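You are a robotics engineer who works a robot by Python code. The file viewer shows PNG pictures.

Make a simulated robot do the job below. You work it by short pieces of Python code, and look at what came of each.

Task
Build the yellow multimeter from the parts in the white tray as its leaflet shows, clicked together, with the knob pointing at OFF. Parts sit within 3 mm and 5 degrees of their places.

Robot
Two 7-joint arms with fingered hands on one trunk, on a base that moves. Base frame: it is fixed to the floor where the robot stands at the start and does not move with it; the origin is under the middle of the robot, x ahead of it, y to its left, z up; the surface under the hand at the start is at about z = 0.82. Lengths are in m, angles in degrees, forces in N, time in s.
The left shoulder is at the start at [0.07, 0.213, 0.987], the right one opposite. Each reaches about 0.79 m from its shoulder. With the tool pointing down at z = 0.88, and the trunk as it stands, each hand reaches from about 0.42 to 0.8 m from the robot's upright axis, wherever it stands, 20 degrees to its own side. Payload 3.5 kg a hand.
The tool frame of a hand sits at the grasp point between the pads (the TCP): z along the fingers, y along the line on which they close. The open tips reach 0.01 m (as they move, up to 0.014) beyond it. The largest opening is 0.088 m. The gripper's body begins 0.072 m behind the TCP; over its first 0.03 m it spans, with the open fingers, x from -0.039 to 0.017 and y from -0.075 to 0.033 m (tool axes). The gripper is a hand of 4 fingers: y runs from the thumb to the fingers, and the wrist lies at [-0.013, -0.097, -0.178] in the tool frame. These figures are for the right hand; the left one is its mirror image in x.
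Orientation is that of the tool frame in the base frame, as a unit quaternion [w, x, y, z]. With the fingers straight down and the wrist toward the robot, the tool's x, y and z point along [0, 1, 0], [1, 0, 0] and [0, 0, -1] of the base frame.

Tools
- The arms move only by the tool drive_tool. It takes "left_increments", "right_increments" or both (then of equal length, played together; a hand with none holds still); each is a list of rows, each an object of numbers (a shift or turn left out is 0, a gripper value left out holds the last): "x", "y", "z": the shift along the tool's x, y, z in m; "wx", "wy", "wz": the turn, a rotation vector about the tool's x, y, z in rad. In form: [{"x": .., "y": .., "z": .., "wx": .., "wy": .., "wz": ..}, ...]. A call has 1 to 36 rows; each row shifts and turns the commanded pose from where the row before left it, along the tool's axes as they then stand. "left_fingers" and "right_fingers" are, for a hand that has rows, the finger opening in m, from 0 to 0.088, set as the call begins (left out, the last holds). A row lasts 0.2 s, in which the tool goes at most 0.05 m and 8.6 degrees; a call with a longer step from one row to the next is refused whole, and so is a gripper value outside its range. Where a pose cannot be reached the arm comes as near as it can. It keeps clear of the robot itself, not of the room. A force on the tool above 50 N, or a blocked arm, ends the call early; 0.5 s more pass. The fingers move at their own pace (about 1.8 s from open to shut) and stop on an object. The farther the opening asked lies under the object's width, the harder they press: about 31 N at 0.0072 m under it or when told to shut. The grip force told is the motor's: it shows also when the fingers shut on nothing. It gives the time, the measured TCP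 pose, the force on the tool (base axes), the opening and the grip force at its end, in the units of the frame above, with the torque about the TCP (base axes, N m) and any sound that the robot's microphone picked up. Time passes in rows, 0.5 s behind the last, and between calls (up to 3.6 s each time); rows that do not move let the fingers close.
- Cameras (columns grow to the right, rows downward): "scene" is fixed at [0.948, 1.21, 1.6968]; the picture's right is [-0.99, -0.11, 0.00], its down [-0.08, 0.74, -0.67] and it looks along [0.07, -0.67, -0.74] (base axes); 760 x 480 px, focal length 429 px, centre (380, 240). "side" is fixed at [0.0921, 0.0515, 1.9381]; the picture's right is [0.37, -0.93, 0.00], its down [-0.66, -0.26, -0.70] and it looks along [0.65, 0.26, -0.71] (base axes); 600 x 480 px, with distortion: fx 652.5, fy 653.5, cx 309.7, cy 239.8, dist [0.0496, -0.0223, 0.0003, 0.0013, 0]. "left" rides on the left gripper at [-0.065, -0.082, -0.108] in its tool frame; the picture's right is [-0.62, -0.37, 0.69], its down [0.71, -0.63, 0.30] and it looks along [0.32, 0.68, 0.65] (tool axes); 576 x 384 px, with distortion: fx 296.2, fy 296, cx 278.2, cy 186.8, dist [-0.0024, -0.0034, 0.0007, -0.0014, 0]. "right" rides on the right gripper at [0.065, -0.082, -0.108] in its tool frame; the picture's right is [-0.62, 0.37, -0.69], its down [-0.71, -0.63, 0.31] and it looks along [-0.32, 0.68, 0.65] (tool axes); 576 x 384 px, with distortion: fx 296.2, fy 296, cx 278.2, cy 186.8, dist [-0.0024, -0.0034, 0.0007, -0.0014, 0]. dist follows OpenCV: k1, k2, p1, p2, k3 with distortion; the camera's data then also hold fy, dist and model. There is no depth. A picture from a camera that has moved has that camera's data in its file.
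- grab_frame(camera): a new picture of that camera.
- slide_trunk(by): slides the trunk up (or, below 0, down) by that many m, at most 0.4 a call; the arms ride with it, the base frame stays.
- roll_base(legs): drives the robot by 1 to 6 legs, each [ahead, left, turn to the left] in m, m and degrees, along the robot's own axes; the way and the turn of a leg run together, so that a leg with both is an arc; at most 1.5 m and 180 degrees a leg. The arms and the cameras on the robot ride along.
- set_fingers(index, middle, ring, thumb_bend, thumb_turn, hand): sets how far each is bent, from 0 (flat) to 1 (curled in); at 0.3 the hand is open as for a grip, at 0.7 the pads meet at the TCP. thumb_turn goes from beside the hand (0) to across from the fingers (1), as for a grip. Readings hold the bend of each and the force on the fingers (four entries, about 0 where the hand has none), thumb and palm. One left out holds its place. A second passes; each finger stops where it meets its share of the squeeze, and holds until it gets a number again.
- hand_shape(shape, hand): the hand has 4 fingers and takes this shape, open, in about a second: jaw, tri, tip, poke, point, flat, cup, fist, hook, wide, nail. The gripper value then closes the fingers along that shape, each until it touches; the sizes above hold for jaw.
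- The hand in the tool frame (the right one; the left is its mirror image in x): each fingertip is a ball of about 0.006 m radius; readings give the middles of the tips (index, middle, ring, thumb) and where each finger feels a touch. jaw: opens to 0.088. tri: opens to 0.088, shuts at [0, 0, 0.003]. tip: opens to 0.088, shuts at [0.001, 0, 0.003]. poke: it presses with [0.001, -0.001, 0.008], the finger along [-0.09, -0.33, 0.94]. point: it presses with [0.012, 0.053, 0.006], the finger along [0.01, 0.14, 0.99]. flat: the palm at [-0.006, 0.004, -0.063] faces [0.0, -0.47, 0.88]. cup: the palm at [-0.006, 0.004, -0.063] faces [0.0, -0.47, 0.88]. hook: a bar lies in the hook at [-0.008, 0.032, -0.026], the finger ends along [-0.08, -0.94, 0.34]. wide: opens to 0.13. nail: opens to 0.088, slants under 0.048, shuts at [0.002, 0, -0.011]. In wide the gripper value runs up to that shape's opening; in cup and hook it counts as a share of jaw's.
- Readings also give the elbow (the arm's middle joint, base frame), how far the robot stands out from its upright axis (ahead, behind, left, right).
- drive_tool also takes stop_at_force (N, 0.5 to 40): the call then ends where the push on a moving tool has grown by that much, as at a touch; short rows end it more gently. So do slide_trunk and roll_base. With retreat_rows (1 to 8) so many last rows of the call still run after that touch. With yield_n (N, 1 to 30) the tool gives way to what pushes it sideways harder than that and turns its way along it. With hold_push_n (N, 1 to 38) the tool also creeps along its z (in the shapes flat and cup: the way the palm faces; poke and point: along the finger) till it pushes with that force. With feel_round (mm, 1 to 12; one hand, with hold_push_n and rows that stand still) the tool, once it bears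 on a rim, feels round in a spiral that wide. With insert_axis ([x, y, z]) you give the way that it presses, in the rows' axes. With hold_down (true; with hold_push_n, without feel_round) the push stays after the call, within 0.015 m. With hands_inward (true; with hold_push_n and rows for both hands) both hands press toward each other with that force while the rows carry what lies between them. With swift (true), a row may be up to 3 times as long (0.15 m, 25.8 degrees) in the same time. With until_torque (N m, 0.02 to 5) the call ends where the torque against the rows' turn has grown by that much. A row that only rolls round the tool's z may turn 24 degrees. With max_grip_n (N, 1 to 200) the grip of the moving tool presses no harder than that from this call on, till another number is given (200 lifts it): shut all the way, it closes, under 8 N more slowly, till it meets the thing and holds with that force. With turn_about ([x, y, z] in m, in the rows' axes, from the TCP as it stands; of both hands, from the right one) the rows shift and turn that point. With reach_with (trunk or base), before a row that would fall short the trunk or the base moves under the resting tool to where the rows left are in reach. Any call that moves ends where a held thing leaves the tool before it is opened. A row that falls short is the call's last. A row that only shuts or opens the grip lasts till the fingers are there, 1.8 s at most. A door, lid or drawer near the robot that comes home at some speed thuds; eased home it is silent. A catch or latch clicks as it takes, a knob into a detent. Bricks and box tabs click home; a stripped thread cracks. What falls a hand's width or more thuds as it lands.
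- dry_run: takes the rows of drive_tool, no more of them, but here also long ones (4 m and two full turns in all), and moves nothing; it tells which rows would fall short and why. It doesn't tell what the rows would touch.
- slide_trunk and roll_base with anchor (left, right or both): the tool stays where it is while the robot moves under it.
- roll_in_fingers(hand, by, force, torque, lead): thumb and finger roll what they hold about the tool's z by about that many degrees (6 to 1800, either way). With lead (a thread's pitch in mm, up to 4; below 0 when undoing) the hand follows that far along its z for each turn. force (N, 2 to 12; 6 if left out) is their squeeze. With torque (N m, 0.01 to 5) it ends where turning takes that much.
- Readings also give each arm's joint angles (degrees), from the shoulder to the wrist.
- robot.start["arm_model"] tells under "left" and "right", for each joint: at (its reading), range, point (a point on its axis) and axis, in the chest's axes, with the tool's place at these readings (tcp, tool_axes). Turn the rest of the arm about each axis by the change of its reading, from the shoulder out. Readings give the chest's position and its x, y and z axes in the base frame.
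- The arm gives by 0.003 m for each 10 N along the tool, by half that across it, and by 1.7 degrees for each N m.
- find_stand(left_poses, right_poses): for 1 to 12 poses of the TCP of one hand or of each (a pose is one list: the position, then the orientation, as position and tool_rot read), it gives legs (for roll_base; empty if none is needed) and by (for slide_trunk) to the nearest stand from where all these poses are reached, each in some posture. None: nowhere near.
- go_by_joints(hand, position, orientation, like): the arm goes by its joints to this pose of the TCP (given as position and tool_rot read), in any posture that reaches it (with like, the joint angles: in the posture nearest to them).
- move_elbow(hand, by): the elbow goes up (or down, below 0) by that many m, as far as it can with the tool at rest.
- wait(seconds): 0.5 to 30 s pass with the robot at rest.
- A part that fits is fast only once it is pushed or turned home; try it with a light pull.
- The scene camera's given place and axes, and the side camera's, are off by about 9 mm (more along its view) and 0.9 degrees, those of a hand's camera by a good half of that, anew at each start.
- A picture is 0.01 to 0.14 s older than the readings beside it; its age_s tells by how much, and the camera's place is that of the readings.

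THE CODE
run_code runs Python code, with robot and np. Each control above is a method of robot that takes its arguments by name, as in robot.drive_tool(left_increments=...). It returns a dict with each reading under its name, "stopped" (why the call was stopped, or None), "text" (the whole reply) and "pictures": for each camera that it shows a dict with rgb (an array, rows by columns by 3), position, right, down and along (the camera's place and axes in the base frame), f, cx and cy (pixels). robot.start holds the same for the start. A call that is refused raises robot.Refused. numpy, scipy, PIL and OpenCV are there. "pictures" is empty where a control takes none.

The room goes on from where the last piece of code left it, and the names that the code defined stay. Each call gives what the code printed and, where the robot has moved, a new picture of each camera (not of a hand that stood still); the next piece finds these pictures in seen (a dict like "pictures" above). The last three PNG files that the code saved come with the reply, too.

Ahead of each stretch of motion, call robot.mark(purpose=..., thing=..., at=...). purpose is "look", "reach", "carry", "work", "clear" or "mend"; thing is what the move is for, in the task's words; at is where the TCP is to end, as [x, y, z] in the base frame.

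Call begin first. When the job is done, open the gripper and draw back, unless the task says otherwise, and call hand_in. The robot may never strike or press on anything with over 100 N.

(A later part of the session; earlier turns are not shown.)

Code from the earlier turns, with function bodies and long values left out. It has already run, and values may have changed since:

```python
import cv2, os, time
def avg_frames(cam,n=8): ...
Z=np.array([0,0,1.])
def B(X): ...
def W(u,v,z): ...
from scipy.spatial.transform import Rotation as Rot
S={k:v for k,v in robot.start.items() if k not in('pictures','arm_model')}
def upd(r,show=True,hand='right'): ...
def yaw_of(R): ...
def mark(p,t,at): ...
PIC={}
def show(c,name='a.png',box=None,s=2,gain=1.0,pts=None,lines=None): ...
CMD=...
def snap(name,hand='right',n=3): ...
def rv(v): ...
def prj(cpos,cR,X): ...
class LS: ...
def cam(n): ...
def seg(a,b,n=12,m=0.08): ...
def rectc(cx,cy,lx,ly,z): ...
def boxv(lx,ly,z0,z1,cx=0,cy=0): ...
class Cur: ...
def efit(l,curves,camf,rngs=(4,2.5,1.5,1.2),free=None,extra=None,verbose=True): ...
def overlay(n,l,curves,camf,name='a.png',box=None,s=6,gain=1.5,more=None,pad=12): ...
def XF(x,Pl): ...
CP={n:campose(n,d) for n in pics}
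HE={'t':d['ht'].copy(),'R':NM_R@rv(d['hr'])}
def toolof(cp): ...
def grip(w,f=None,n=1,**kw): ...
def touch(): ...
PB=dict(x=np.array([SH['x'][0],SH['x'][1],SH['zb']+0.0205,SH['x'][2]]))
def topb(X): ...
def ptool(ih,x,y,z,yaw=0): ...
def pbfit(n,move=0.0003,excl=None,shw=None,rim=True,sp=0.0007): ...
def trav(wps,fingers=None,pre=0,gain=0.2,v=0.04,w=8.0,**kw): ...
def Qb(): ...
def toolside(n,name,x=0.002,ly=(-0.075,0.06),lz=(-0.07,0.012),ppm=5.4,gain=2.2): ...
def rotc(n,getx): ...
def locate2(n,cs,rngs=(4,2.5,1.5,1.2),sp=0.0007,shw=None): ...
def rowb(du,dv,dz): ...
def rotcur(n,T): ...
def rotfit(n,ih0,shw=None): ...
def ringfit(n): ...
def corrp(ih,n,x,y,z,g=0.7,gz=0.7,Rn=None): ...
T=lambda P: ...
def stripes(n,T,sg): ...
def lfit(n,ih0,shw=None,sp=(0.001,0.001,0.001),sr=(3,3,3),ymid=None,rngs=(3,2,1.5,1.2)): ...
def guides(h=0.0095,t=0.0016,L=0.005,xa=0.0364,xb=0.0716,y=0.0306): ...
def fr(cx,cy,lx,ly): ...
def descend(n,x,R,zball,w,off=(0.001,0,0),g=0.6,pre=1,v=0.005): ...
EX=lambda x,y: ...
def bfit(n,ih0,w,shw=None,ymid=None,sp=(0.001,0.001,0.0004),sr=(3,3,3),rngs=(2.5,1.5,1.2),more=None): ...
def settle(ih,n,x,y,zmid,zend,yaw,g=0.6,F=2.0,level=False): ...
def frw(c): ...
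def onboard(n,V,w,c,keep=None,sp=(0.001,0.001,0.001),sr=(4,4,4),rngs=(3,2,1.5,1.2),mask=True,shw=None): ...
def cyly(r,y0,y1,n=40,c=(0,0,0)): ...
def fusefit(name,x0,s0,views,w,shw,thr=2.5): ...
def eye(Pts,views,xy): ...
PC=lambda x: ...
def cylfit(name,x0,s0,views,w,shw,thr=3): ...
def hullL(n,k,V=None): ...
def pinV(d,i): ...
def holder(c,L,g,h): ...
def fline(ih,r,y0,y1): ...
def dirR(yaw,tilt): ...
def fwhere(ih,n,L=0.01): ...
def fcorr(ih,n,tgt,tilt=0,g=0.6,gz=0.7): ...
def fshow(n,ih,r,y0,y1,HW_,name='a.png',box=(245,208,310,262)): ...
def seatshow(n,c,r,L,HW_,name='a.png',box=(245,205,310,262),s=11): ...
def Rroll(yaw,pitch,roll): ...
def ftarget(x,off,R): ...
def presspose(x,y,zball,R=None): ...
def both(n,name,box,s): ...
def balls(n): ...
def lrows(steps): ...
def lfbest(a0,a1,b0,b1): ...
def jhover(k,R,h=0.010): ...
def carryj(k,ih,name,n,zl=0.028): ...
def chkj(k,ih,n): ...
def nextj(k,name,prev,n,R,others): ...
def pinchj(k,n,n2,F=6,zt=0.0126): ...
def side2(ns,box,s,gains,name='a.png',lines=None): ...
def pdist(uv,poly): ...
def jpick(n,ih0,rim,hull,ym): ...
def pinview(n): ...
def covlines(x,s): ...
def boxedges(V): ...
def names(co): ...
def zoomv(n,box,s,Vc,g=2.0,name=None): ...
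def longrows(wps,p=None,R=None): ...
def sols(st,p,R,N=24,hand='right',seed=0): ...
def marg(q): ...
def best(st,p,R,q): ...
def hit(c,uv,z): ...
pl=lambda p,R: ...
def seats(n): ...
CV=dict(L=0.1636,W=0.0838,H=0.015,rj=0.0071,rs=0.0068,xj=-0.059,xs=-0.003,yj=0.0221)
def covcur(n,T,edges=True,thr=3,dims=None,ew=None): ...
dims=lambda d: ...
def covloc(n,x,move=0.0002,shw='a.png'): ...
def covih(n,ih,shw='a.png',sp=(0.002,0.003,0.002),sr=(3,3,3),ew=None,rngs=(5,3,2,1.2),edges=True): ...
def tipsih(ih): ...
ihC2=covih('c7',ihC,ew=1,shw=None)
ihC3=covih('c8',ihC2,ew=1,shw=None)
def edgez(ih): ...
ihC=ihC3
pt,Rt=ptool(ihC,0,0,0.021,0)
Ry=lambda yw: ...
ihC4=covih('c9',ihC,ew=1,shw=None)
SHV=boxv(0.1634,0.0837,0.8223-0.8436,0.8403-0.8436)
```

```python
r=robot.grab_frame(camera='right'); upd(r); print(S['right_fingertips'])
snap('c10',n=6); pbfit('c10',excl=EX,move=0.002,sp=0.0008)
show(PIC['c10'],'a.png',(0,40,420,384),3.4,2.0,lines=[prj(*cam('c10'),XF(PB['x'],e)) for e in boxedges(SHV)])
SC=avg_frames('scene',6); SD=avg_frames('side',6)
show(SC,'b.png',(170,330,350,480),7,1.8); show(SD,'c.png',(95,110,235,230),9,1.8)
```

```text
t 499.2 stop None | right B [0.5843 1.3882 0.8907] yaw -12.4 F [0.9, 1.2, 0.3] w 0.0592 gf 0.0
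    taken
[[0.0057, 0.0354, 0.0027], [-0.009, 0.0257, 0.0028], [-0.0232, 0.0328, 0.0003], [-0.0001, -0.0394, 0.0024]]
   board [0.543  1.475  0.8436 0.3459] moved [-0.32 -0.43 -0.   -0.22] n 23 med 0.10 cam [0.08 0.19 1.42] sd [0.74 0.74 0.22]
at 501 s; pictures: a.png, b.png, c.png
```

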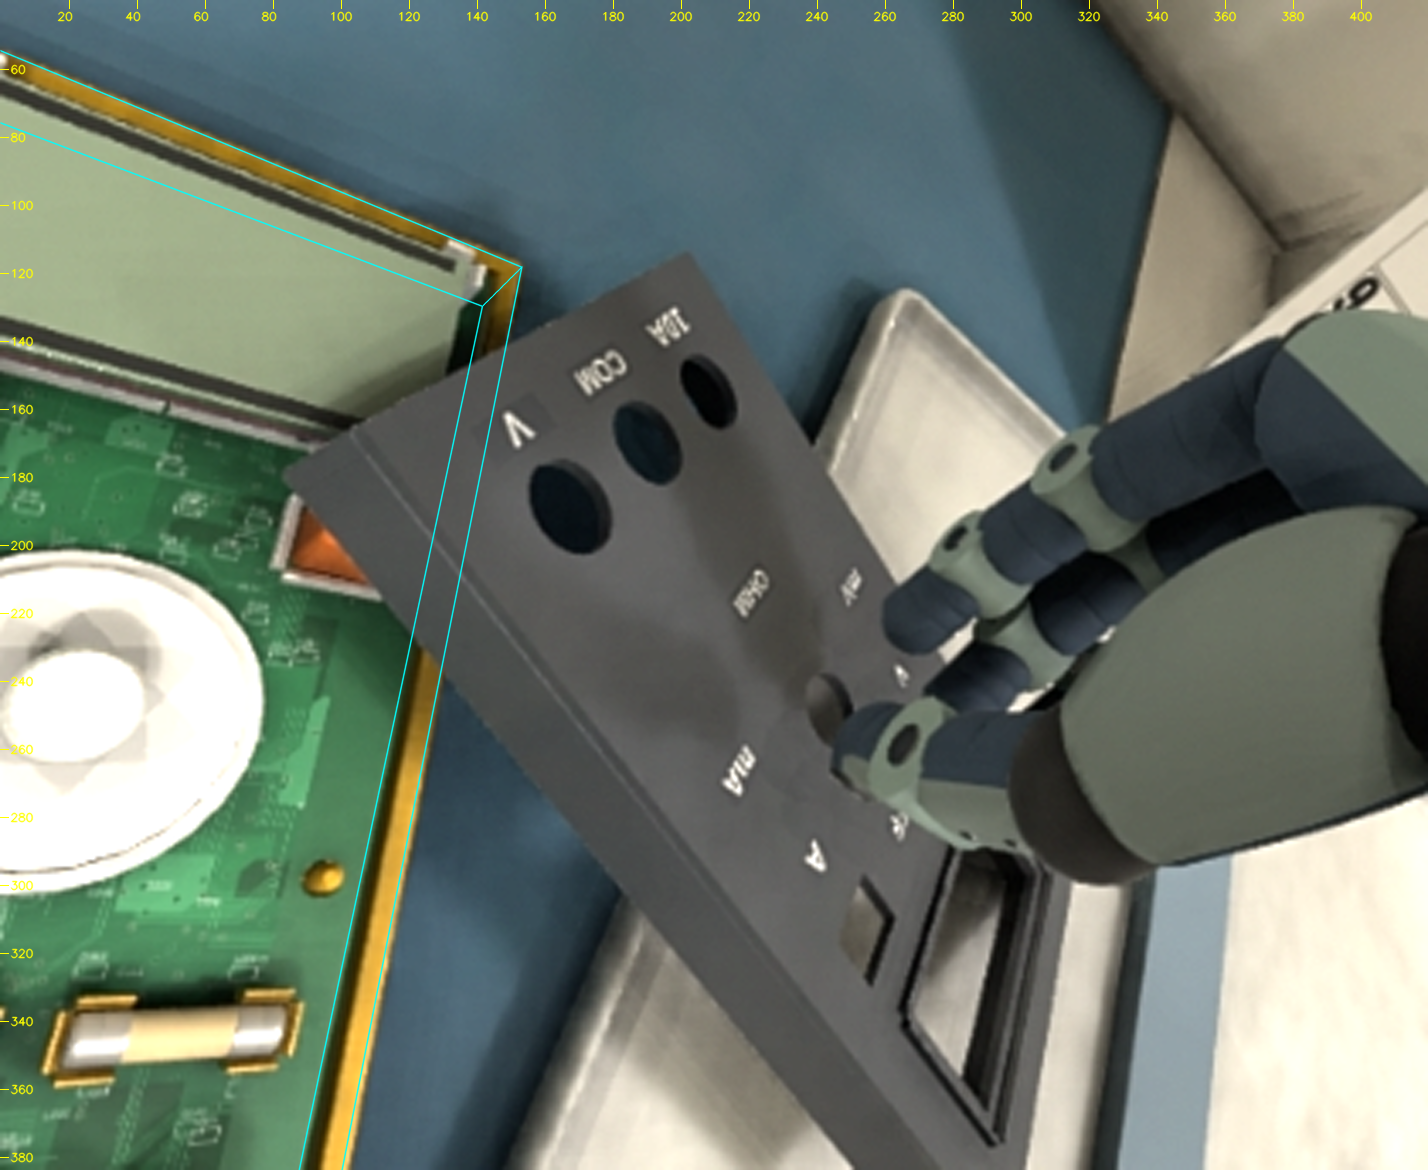

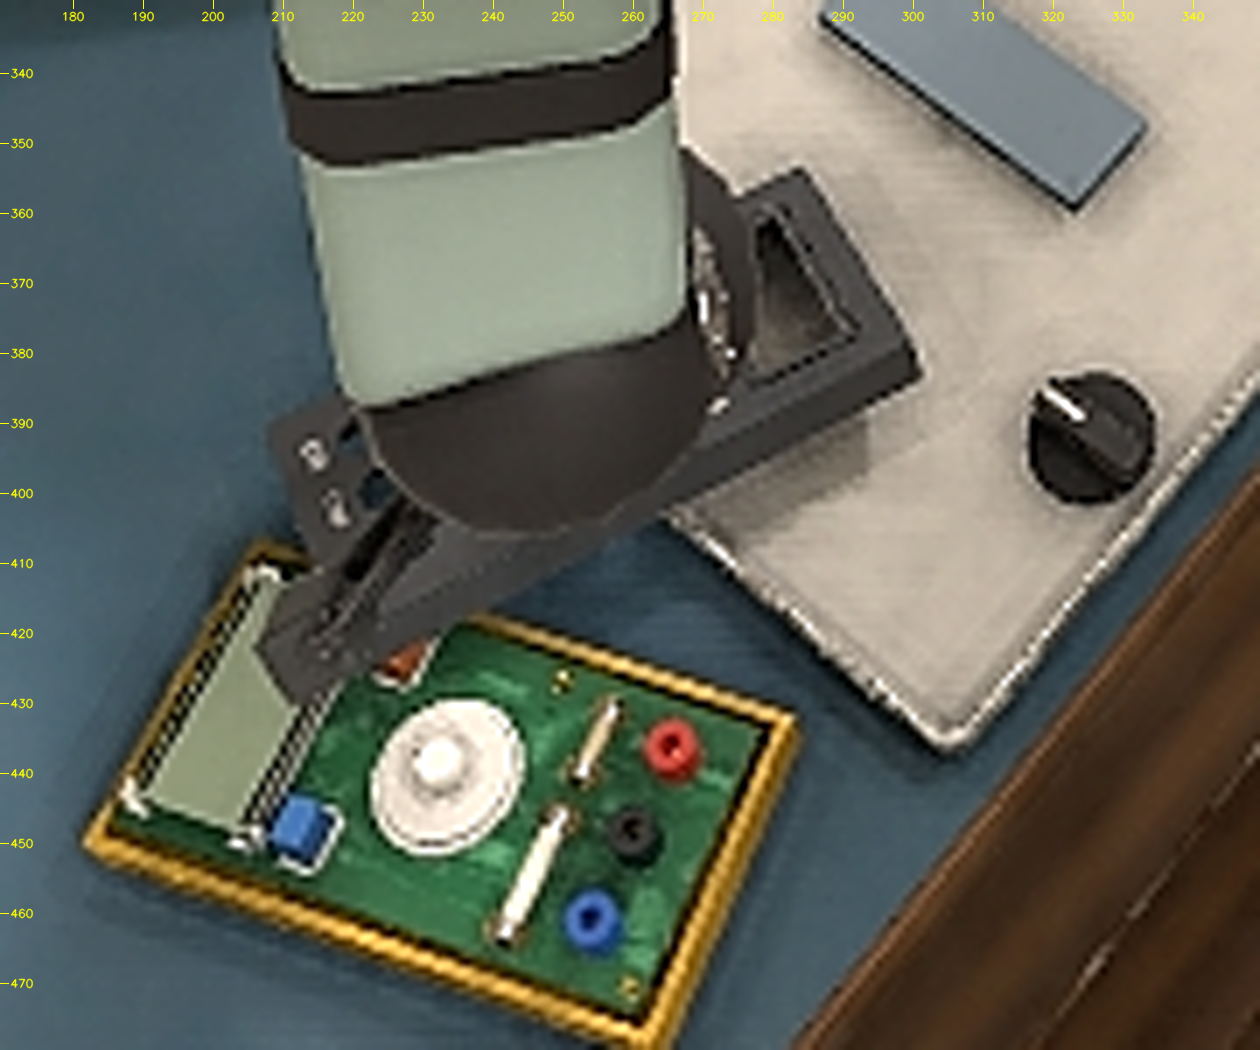

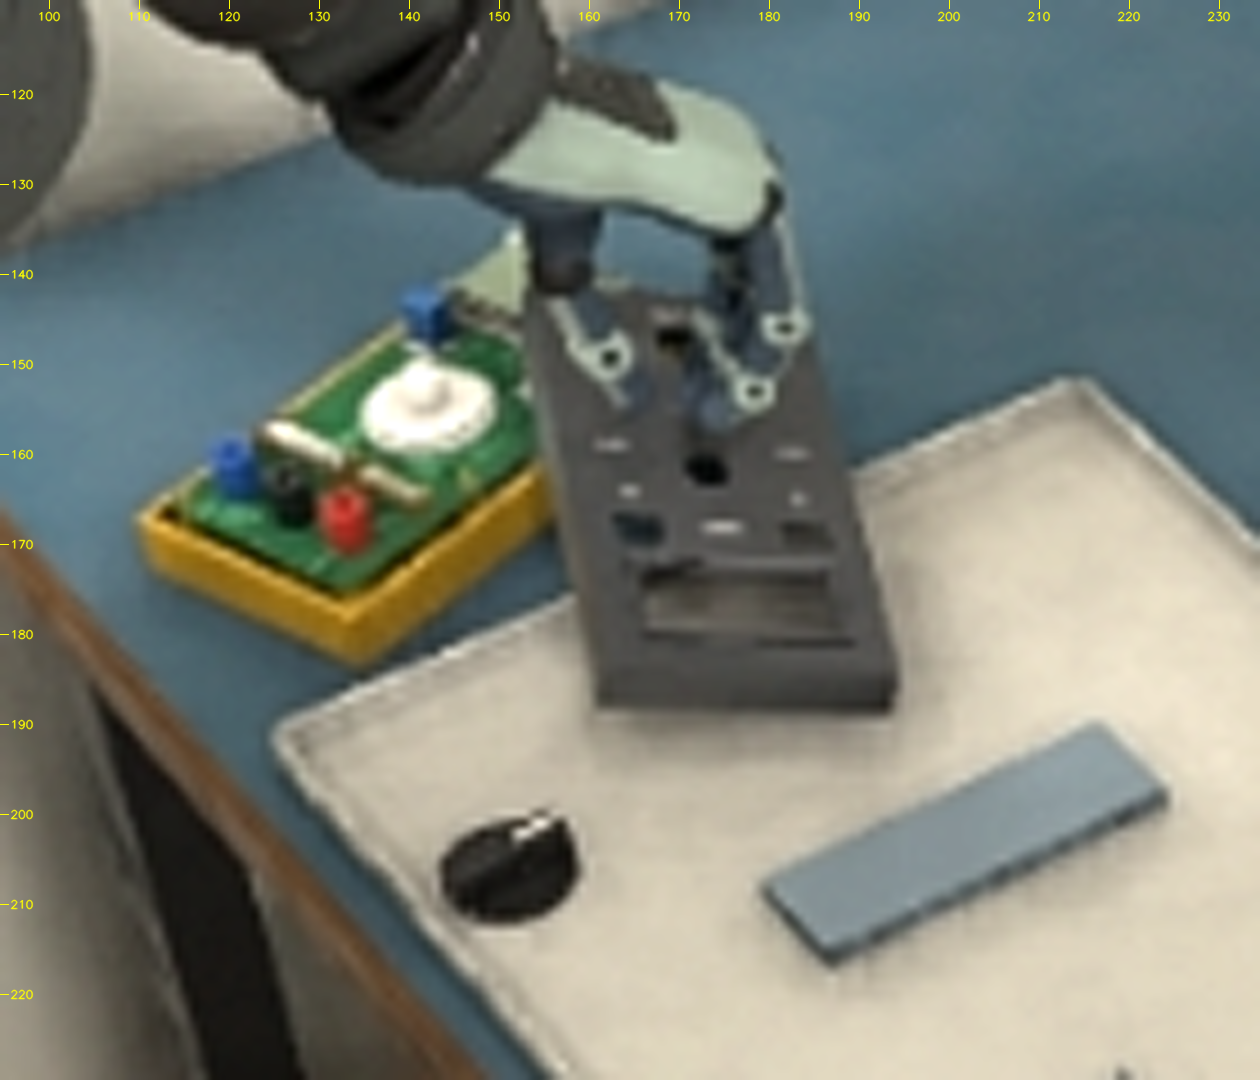

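```python
Pl_=np.array([[-59,-22.05,15],[-59,0,15],[-59,22.05,15],[-3,0,15],[-81.9,41.9,15],[-81.9,-41.9,15],[-81.9,-41.9,0],[24.5,-24,15]])*1e-3
uv_=np.array([(167.6,188.8),(190.6,170),(208.5,155),(243.8,248.8),(202.4,114.4),(103.5,165.9),(83.2,177.6),(255.3,313.5)])
l=LS(); l.add('t',ihC[0]+[0,0,0.035],0.05); l.add('r',[0,0,0],0.6)
d=l.solve(lambda d:((prj(HE['t'],HE['R'],Pl_@(rv(d['r'])@ihC[1]).T+d['t'])-uv_)/0.5).ravel())
ih_=(d['t'].copy(),rv(d['r'])@ihC[1]); print((prj(HE['t'],HE['R'],Pl_@ih_[1].T+ih_[0])-uv_).round(1).tolist())
def covfit(n,ih,shw='a.png',sp=0.002,sr=2,rngs=(3,2,1.5,1.2),box=(40,60,400,384)):
    l=LS(); l.add('t',ih[0],sp); l.add('r',[0,0,0],np.radians(sr)); cf=lambda n,d:(HE['t'],HE['R'])
    T=lambda d,Pl: np.asarray(Pl)@(rv(d['r'])@ih[1]).T+d['t']
    cs=covcur(n,T,ew=1,thr=2)
    cs.append(Cur(n,lambda d:T(d,seg([-CV['L']/2,-CV['W']/2,0],[CV['L']/2,-CV['W']/2,0],40,0.02)),None,thr=2))
    d=efit(l,cs,cf,rngs=rngs)
    print('   in tool',(d['t']*1e3).round(2),np.degrees(d['r']).round(2),'sd',(l.sd['t']*1e3).round(2),np.degrees(l.sd['r']).round(2))
    if shw: overlay(n,l,cs,cf,shw,box,4,2.0)
    return d['t'].copy(),rv(d['r'])@ih[1]
ih_=covfit('c10',ih_)
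pT,RT=toolof(CP['c10']); CW=(pT+RT@ih_[0],RT@ih_[1])
print('centre',B(CW[0]),'x',B(CW[1][:,0]),'y',B(CW[1][:,1]),'z',B(CW[1][:,2]))
cn=boxv(CV['L'],CV['W'],0,0.015)@CW[1].T+CW[0]; print(B(cn)[:4].round(4)); print((np.array([topb(c) for c in cn[:4]])*1e3).round(1))
print('orange top in cover frame',((XF(PB['x'],rectc(0.0244,-0.0242,0.009,0.012,0.015))-CW[0])@CW[1]*1e3).round(1))
```

```text
[[-0.7, 0.1], [-0.4, 0.2], [0.1, 0.4], [0.5, -0.2], [0.2, -0.6], [0.5, -1.0], [0.0, 0.8], [-0.2, 0.0]]
  fit c10 n 185 med|e| 0.17 rms 0.39
   in tool [-4.91 -1.71 46.22] [ 0.76  1.27 -0.23] sd [0.04 0.09 0.12] [0.08 0.07 0.05]
centre [0.5802 1.3832 0.8458] x [-0.3524 -0.932  -0.0854] y [ 0.9014 -0.3135 -0.2987] z [ 0.2516 -0.1822  0.9505]
[[0.5713 1.4727 0.8653]
 [0.5136 1.3201 0.8513]
 [0.5891 1.2938 0.8263]
 [0.6468 1.4464 0.8403]]
[[  25.9  -11.7   21.7]
 [ -80.2 -135.7    7.7]
 [ -18.  -186.1  -17.3]
 [  88.   -62.1   -3.3]]
orange top in cover frame [[-63.5 -33.2  -2.7]
 [-69.3 -26.6  -1.1]
 [-78.4 -33.8  -4.2]
 [-72.6 -40.4  -5.8]]
at 501 s; pictures: a.png
```

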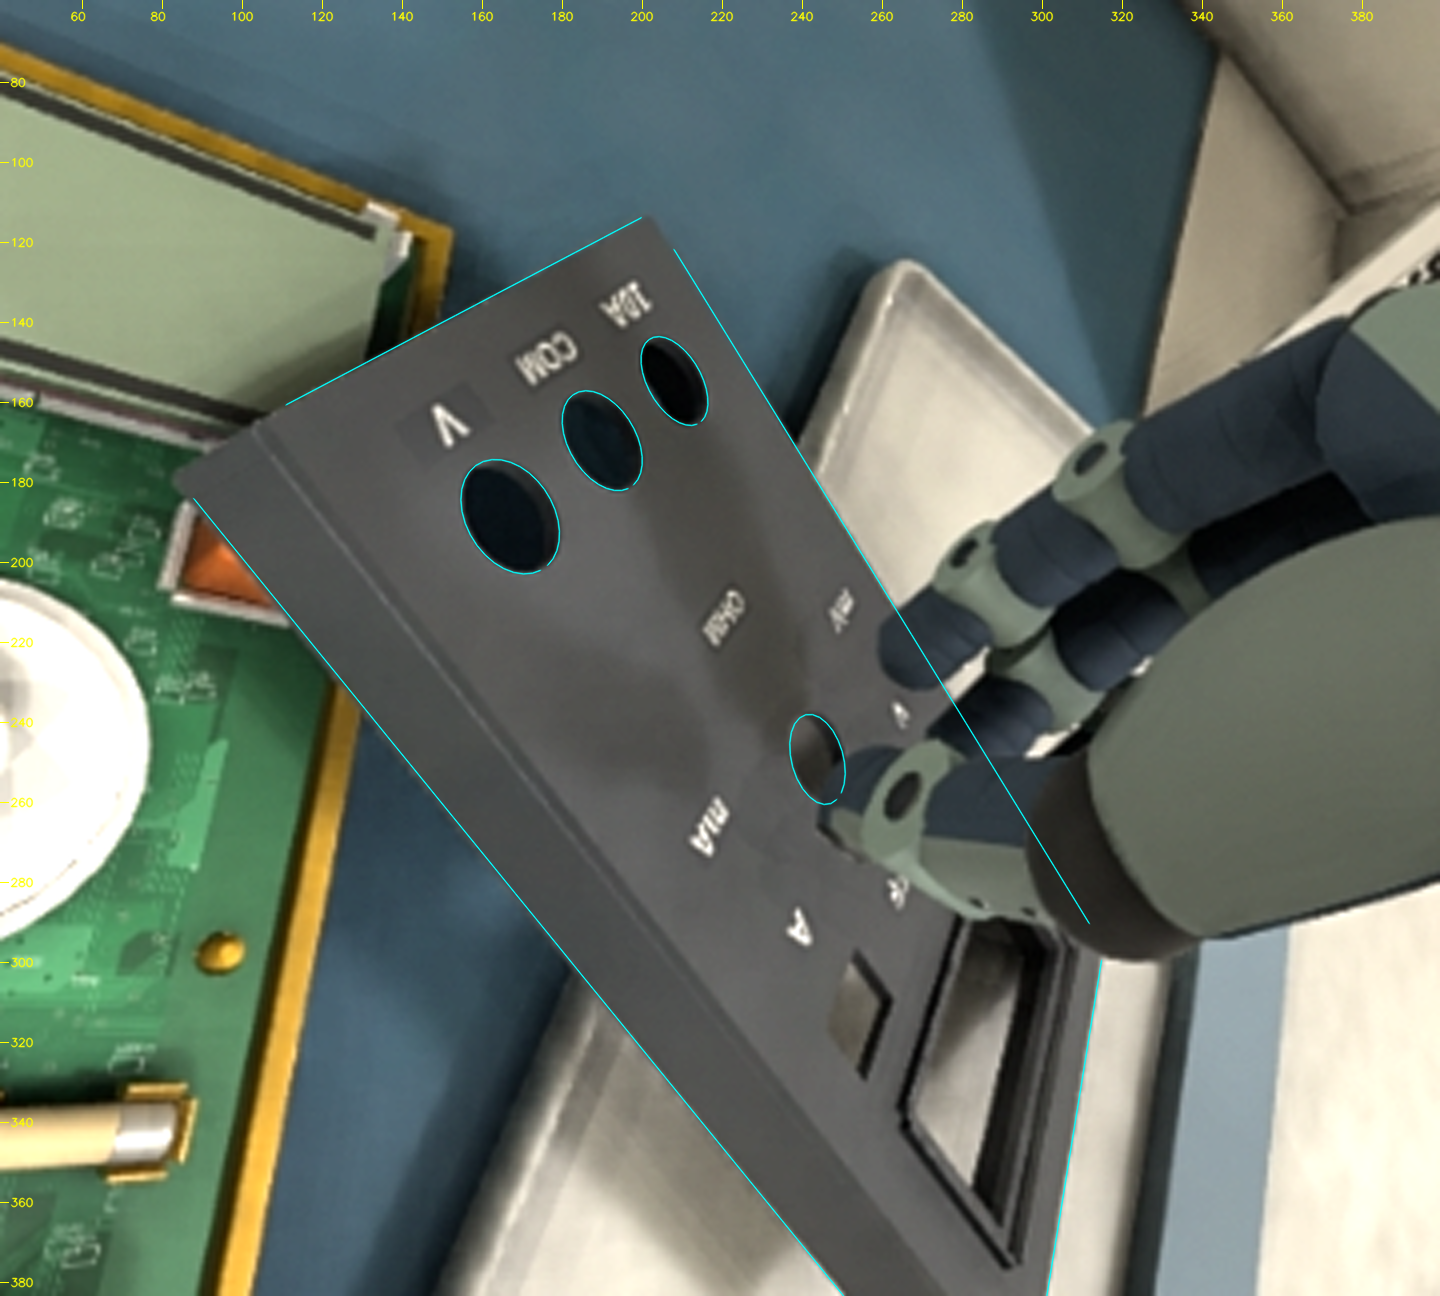

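```python
DG=np.diag([-1.,1,-1]); RXm=Rot.from_euler('x',-1.5,degrees=True).as_matrix()
def gpose(CW,h=0.0): return CW[0]+CW[1]@np.array([-0.003,0.0015,0.010+h]),CW[1]@DG@RXm
pg,Rg=gpose(CW); ph,_=gpose(CW,0.018); print(B(pg),B(ph),yaw_of(Rg))
e_=pT-CMD['p']; print(B(e_)*1e3)
mark('mend','cover',pg)
r=trav([(ph-e_*0.6,Rg,0.004)],fingers=0.102,pre=5,w=3.5)
print(S['right_fingertips'])
def covnow(n,CW,**kw):
    snap(n,n=5); p,R=toolof(cam(n)); ih=covfit(n,(R.T@(CW[0]-p),R.T@CW[1]),**kw); print(tipsih(ih),touch()); return ih
ih11=covnow('c11',CW,rngs=(5,3,2,1.2))
```

```text
[0.5851 1.3837 0.8551] [0.5897 1.3805 0.8722] -20.026203719108473
[0.8619 0.5121 1.0147]
t 505.5 stop None | right B [0.5893 1.3811 0.8725] yaw -20.1 F [-0.4, 0.2, 0.9] w 0.0982 gf 0.1
    right joints allow a turn about the tool's z of: [190.0, -270.0]
   cmd [0.5891 1.3802 0.8716] meas-cmd mm [0.2 0.9 0.9] deg [ 0.16 -0.25 -0.16] chest z 1.2537
[[0.0053, 0.0547, -0.0001], [-0.0092, 0.0568, -0.0012], [-0.0231, 0.0573, -0.0031], [0.0001, -0.0571, -0.0019]]
  fit c11 n 193 med|e| 0.19 rms 0.37
   in tool [-3.79 -2.4  28.75] [ 0.08 -0.07 -0.1 ] sd [0.03 0.06 0.07] [0.1  0.06 0.04]
[[ -8.8  56.2  30.6]
 [  5.7  58.3  31.7]
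 [ 19.6  58.7  33.5]
 [ -3.9 -55.6  29. ]] []
at 506 s; pictures: scene, right, side, a.png
```

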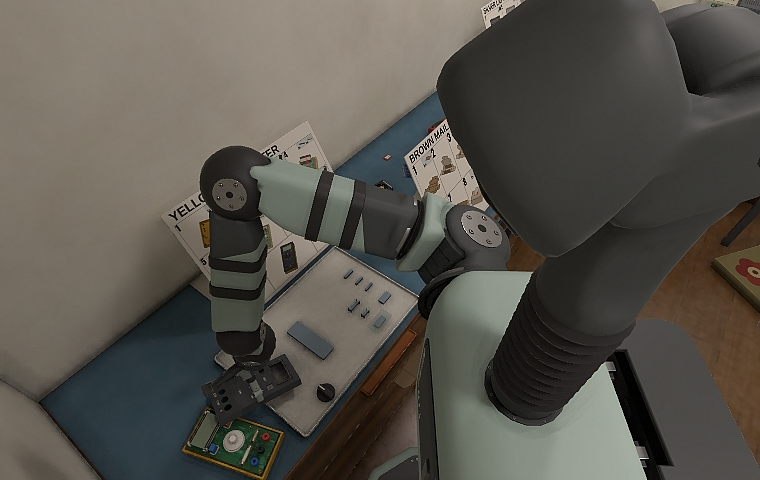

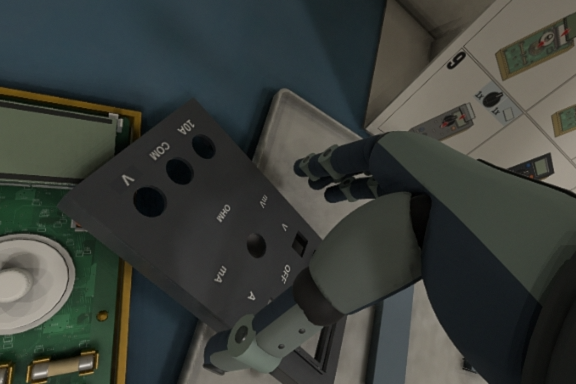

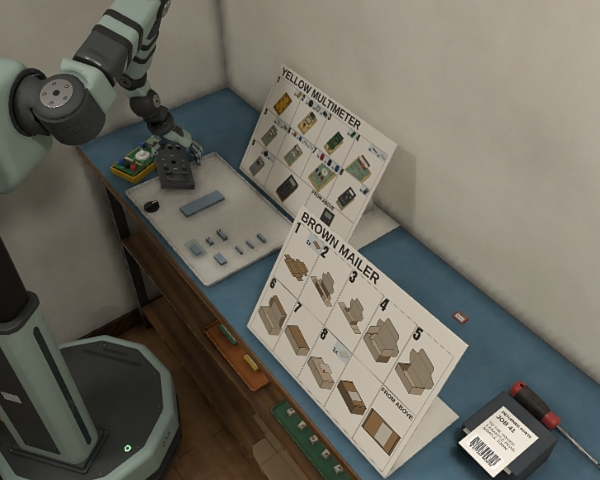

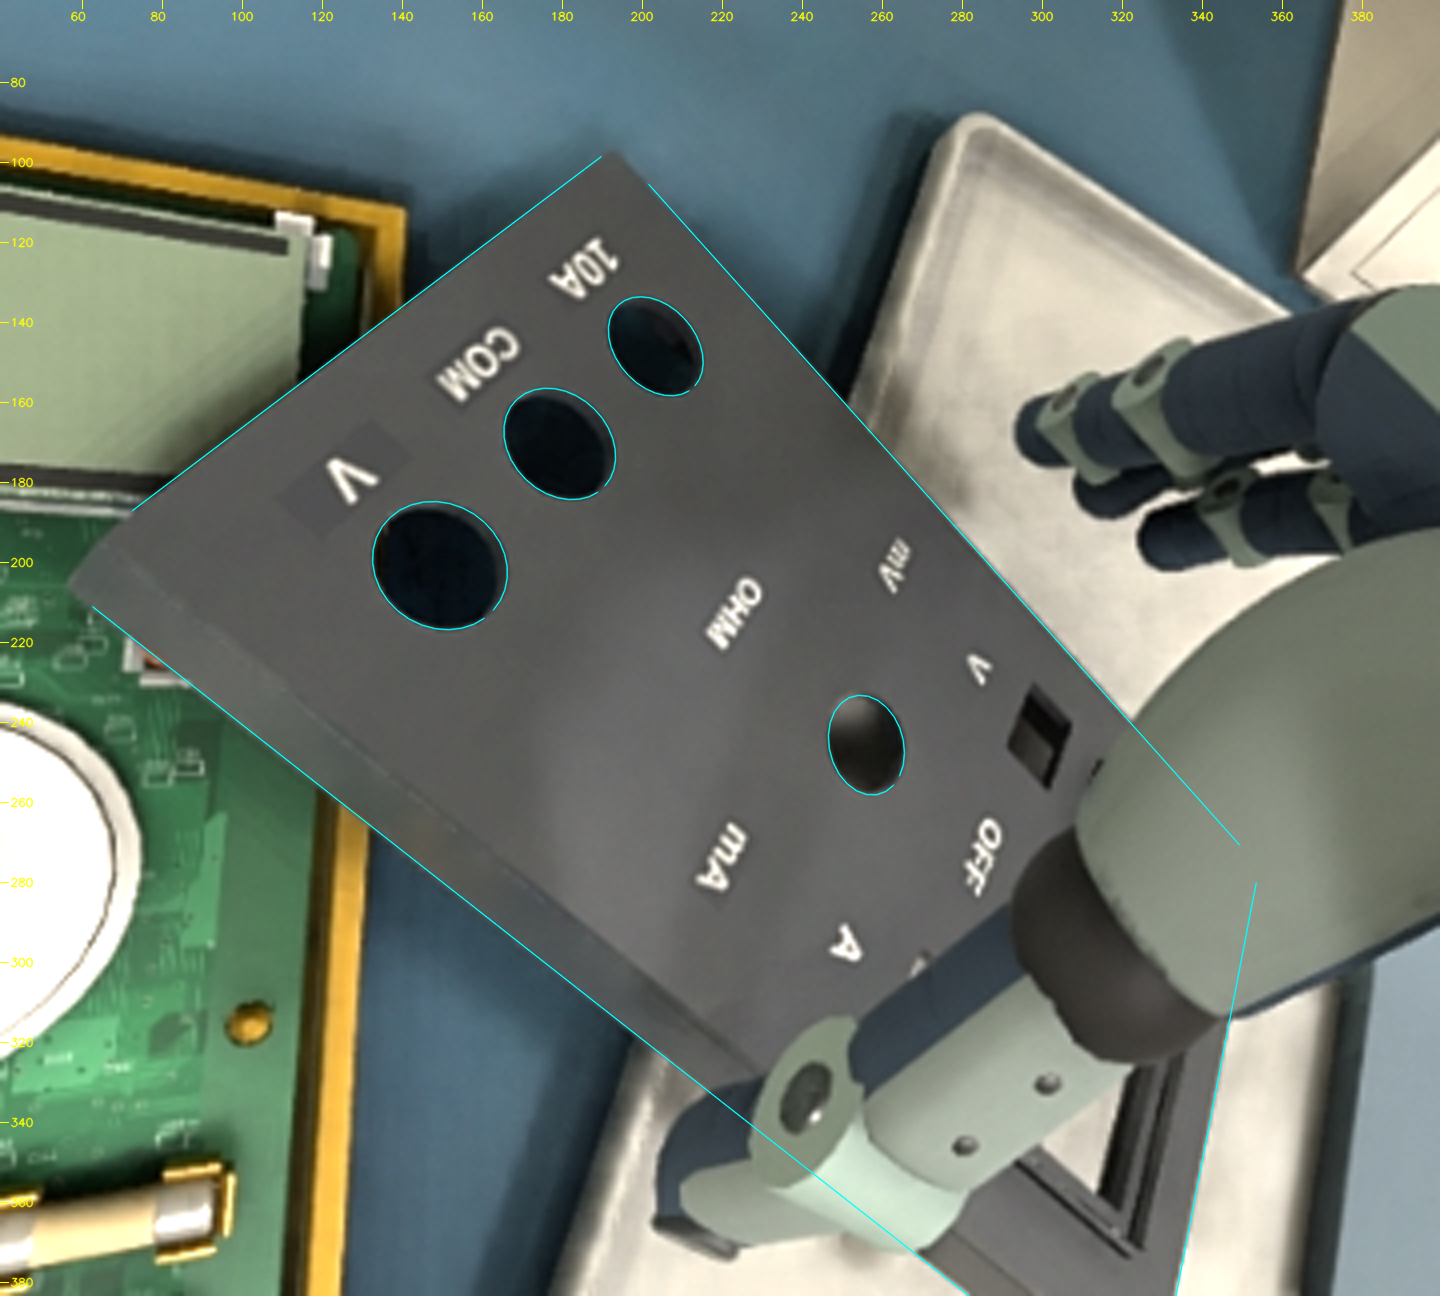

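```python
dt=ih11[0]-np.array([-0.003,-0.0013,0.0098]); tg=CMD['p']+CMD['R']@dt
r=trav([(CMD['p']+CMD['R']@(dt*[1,1,0.55]),CMD['R'],0.005),(tg,CMD['R'],0.0035)],stop_at_force=2.5,free=False)
snap('c12',n=5); ih12=covfit('c12',(ih11[0]-dt,ih11[1]),rngs=(5,3,2,1.2)); print(tipsih(ih12),touch(),S['right_fingertips'])
```

```text
t 507.2 stop None | right B [0.5852 1.3844 0.8543] yaw -20.1 F [0.1, -0.5, 0.7] w 0.0982 gf 0.2
    right joints allow a turn about the tool's z of: [190.0, -270.0]
   cmd [0.5836 1.3833 0.8539] meas-cmd mm [1.6 1.2 0.4] deg [ 0.13 -0.2  -0.13] chest z 1.2537
  fit c12 n 181 med|e| 0.19 rms 0.34
   in tool [-3.4  -1.91  9.56] [ 0.01 -0.04 -0.01] sd [0.03 0.06 0.06] [0.09 0.05 0.04]
[[ -8.5  56.3  11.4]
 [  6.   58.3  12.5]
 [ 19.9  58.8  14.3]
 [ -3.6 -55.5   9.8]] [] [[0.0053, 0.0547, -0.0001], [-0.0092, 0.0568, -0.0012], [-0.0231, 0.0573, -0.0031], [0.0001, -0.0571, -0.0019]]
at 507 s; pictures: scene, right, side, a.png
```

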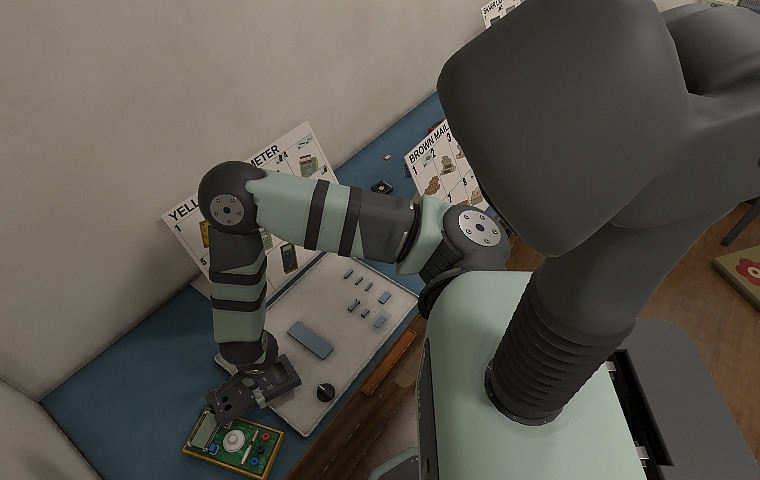

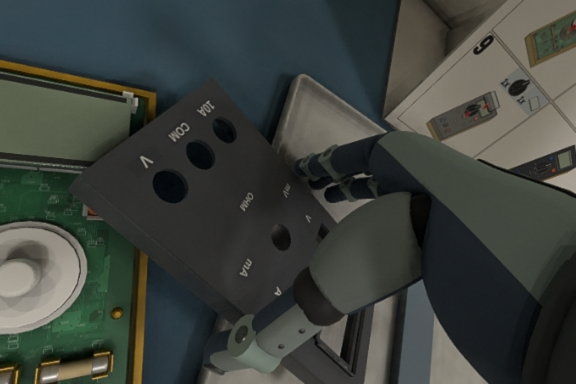

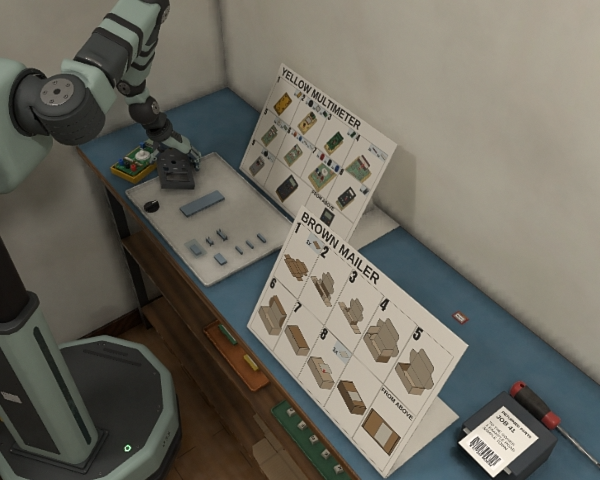

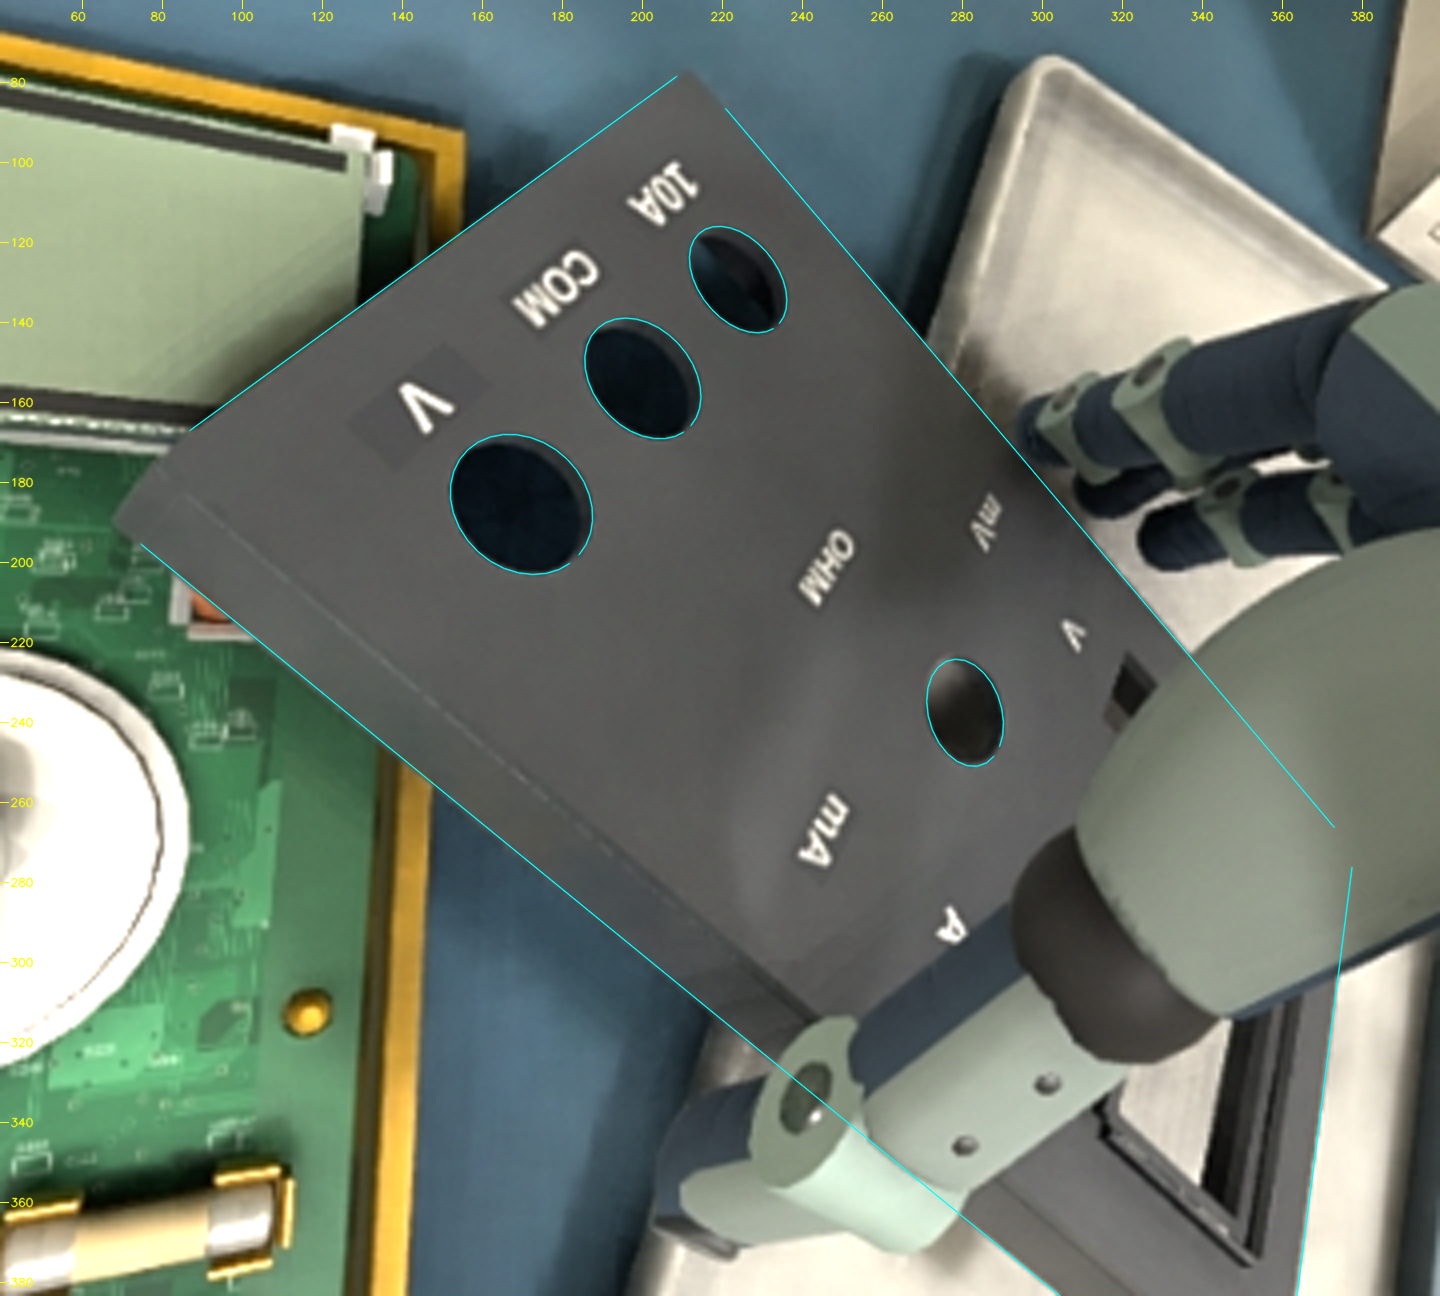

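```python
r=grip(0.0,12)
print(touch())
snap('c13',n=5); ih13=covfit('c13',ih12,rngs=(6,3,2,1.2),sp=0.003,sr=3); print(tipsih(ih13))
def touchih(ih):
    import re
    s=touch()[0].split(':',1)[1].replace('-,','None,').replace('-]','None]'); T_=eval(s)
    return [None if t is None else ((np.array(t)-ih[0])@ih[1]*1e3).round(1).tolist() for t in T_]
print(touchih(ih13))
```

```text
t 508.3 stop None | right B [0.5852 1.3844 0.8543] yaw -20.1 F [-0.6, 0.4, 0.3] w 0.0876 gf 0.0
    right joints allow a turn about the tool's z of: [190.0, -270.0]
   cmd [0.5836 1.3833 0.8539] meas-cmd mm [1.6 1.2 0.4] deg [ 0.13 -0.2  -0.13] chest z 1.2537
   tips [[0.0051, 0.0467, 0.0032], [-0.0099, 0.0442, 0.0032], [-0.023, 0.0426, 0.0006], [0.0001, -0.0536, 0.0006]] ff [0.1, 0.0, 0.1, 0.0, 0.4, 0.1]
['right_touch: [-, -, -, [0.0003, -0.0471, -0.0033]]']
  fit c13 n 79 med|e| 0.28 rms 0.50
   in tool [-3.47  0.04 13.91] [-2.1  -1.5  -0.24] sd [0.03 0.11 0.1 ] [0.17 0.09 0.07]
[[ -7.9  46.8  10.7]
 [  7.   44.2  10.2]
 [ 20.2  42.5  12.4]
 [ -3.5 -53.5  13.8]]
[None, None, None, [-3.5, -47.0, 17.6]]
at 508 s; pictures: scene, right, side, a.png
```

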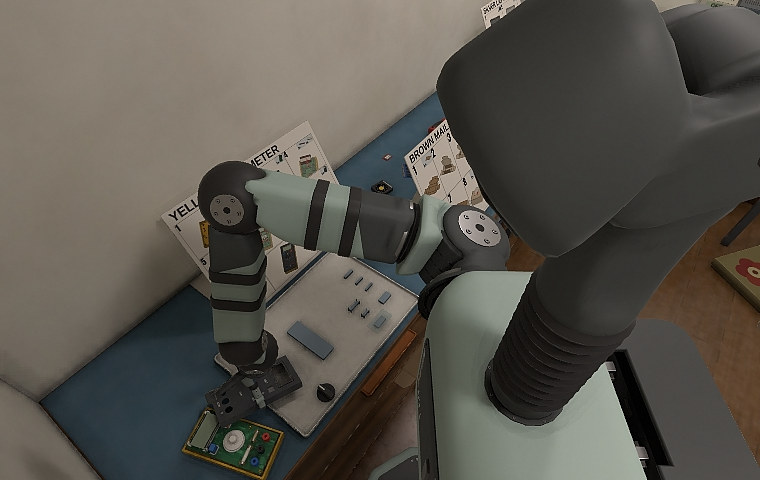

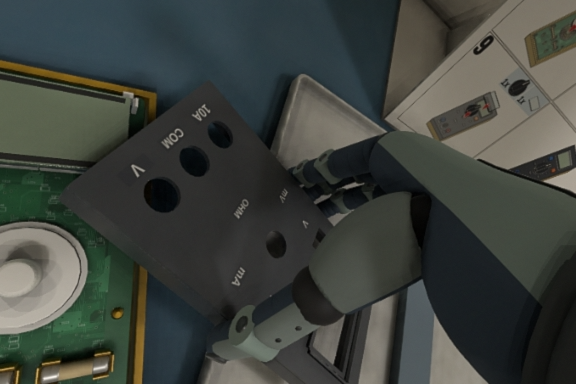

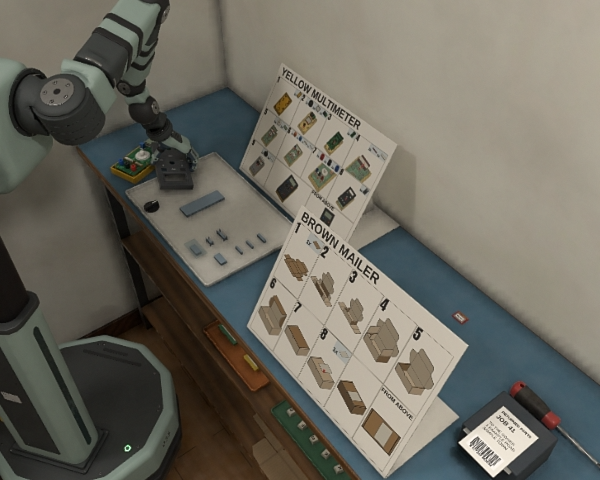

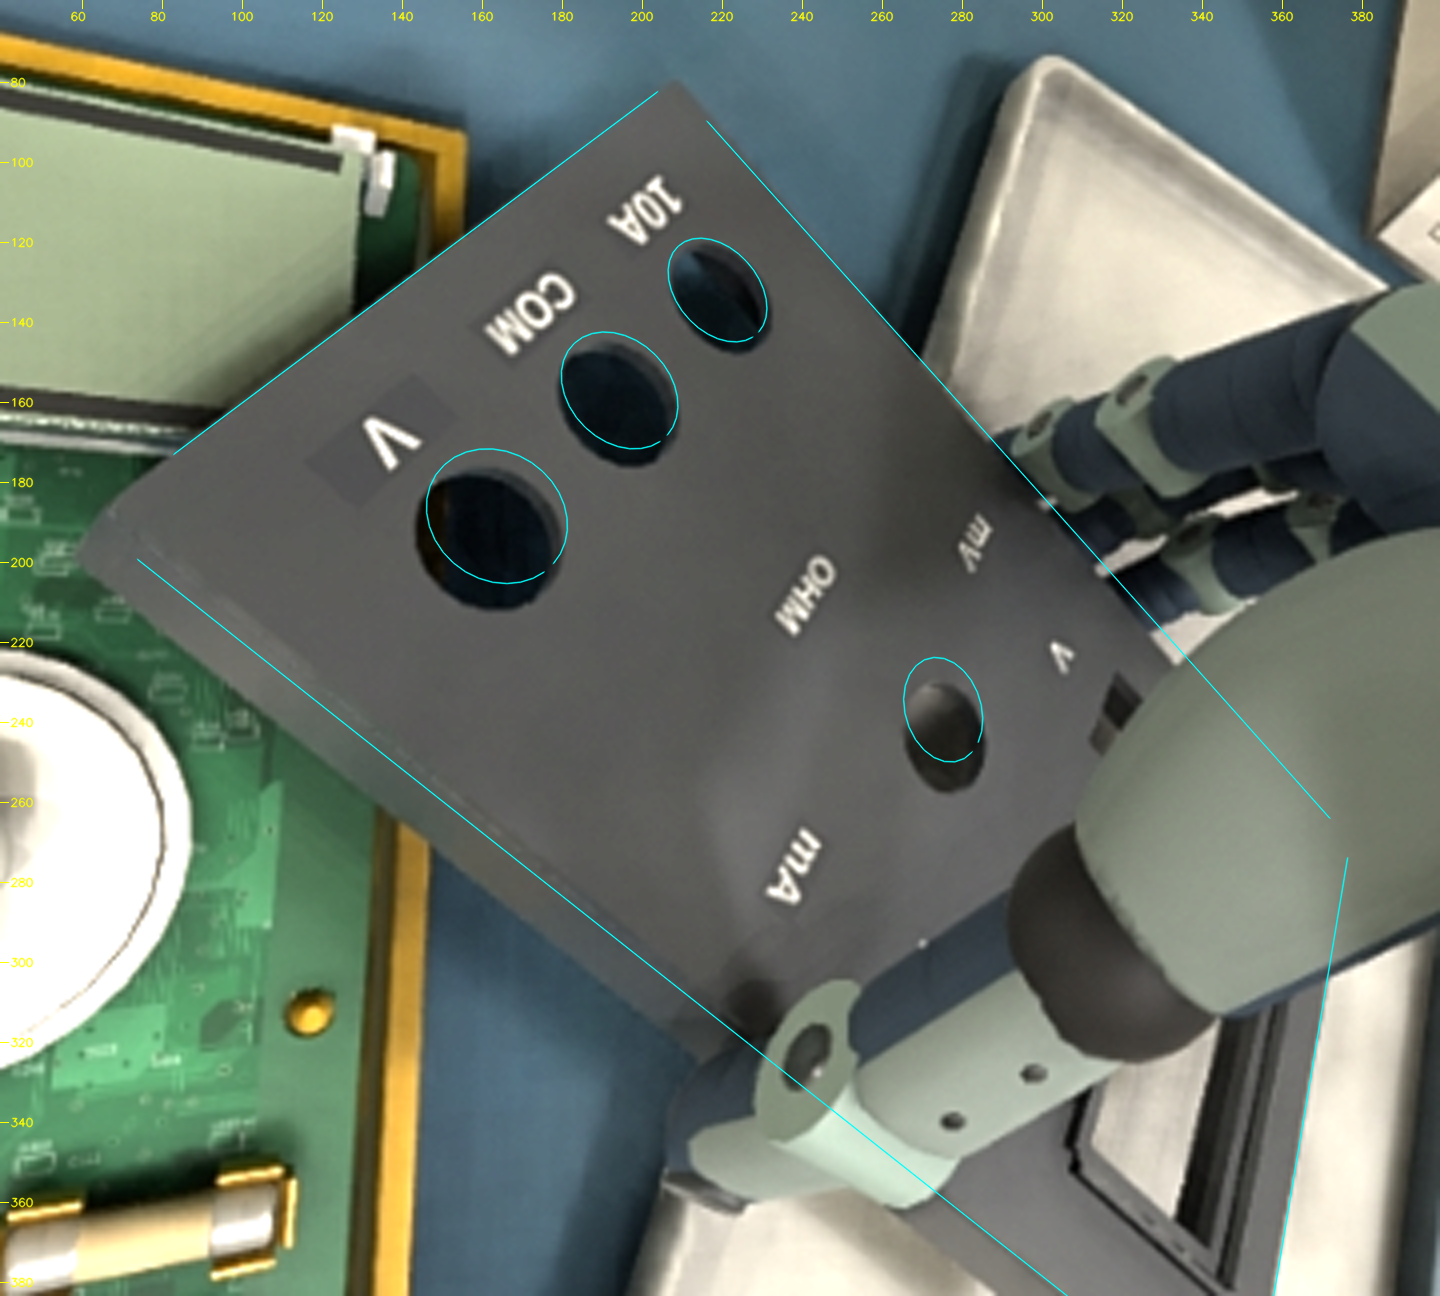

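```python
r=grip(0.0,12,n=2); print(touch())
snap('c14',n=5)
def blobs(n,ih):
    # centres of the four round holes, found as dark spots near where they are expected
    g=np.asarray(PIC[n]['rgb'],np.float32).mean(2); out=[]
    for P_ in Pl_[:4]:
        u=prj(HE['t'],HE['R'],[ih[1]@P_+ih[0]])[0]; x0,y0=int(u[0]),int(u[1]); w=g[y0-30:y0+30,x0-30:x0+30]; m=(w<np.median(w)*0.62).astype(np.uint8)
        k,lab,st_,ce=cv2.connectedComponentsWithStats(m); c=[(np.hypot(*(ce[i]-30)),i) for i in range(1,k) if st_[i,4]>60]
        out.append(ce[min(c)[1]]+[x0-30,y0-30] if c else u*np.nan)
    return np.array(out)
ih14=(ih12[0]+[0,-0.004,0.001],ih12[1]); print(blobs('c14',ih14).round(1),prj(HE['t'],HE['R'],Pl_[:4]@ih14[1].T+ih14[0]).round(1))
ih14=covfit('c14',ih14,rngs=(6,4,3,2,1.2),sp=0.002,sr=2); print(tipsih(ih14),touchih(ih14))
```

```text
t 509.2 stop None | right B [0.5848 1.3845 0.8547] yaw -20.1 F [-1.5, 0.6, 1.5] w 0.0747 gf 11.7
    right joints allow a turn about the tool's z of: [190.0, -270.0] | heard: pop
   cmd [0.5836 1.3833 0.8539] meas-cmd mm [1.2 1.3 0.8] deg [ 0.13 -0.2  -0.13] chest z 1.2539
   tips [[0.0056, 0.0418, 0.0043], [-0.0089, 0.0418, 0.004], [-0.0231, 0.0411, -0.0002], [0.0007, -0.0494, 0.0004]] ff [3.9, 4.2, 2.7, 0.1, 12.3, 0.1]
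['right_touch: [[0.0054, 0.0381, -0.0039], [-0.0095, 0.0374, 0.0034], [-0.0234, 0.0372, -0.0003], [0.0008, -0.0453, -0.0003]]']
[[162.7 187.5]
 [196.7 156.6]
 [224.9 132.1]
 [275.8 244.7]] [[163.2 193. ]
 [194.7 160.2]
 [219.4 134.5]
 [276.7 244. ]]
  fit c14 n 183 med|e| 0.14 rms 0.31
   in tool [-2.6  -4.02 12.16] [-3.92  1.47  1.96] sd [0.02 0.06 0.06] [0.09 0.05 0.04]
[[ -9.8  45.8   5.9]
 [  4.7  46.3   6.5]
 [ 18.8  46.2  11. ]
 [ -2.1 -45.   13.4]] [[-9.6, 42.4, 14.3], [5.4, 41.9, 7.3], [19.2, 42.3, 11.3], [-2.4, -40.9, 14.0]]
at 509 s; pictures: scene, right, side, a.png
```

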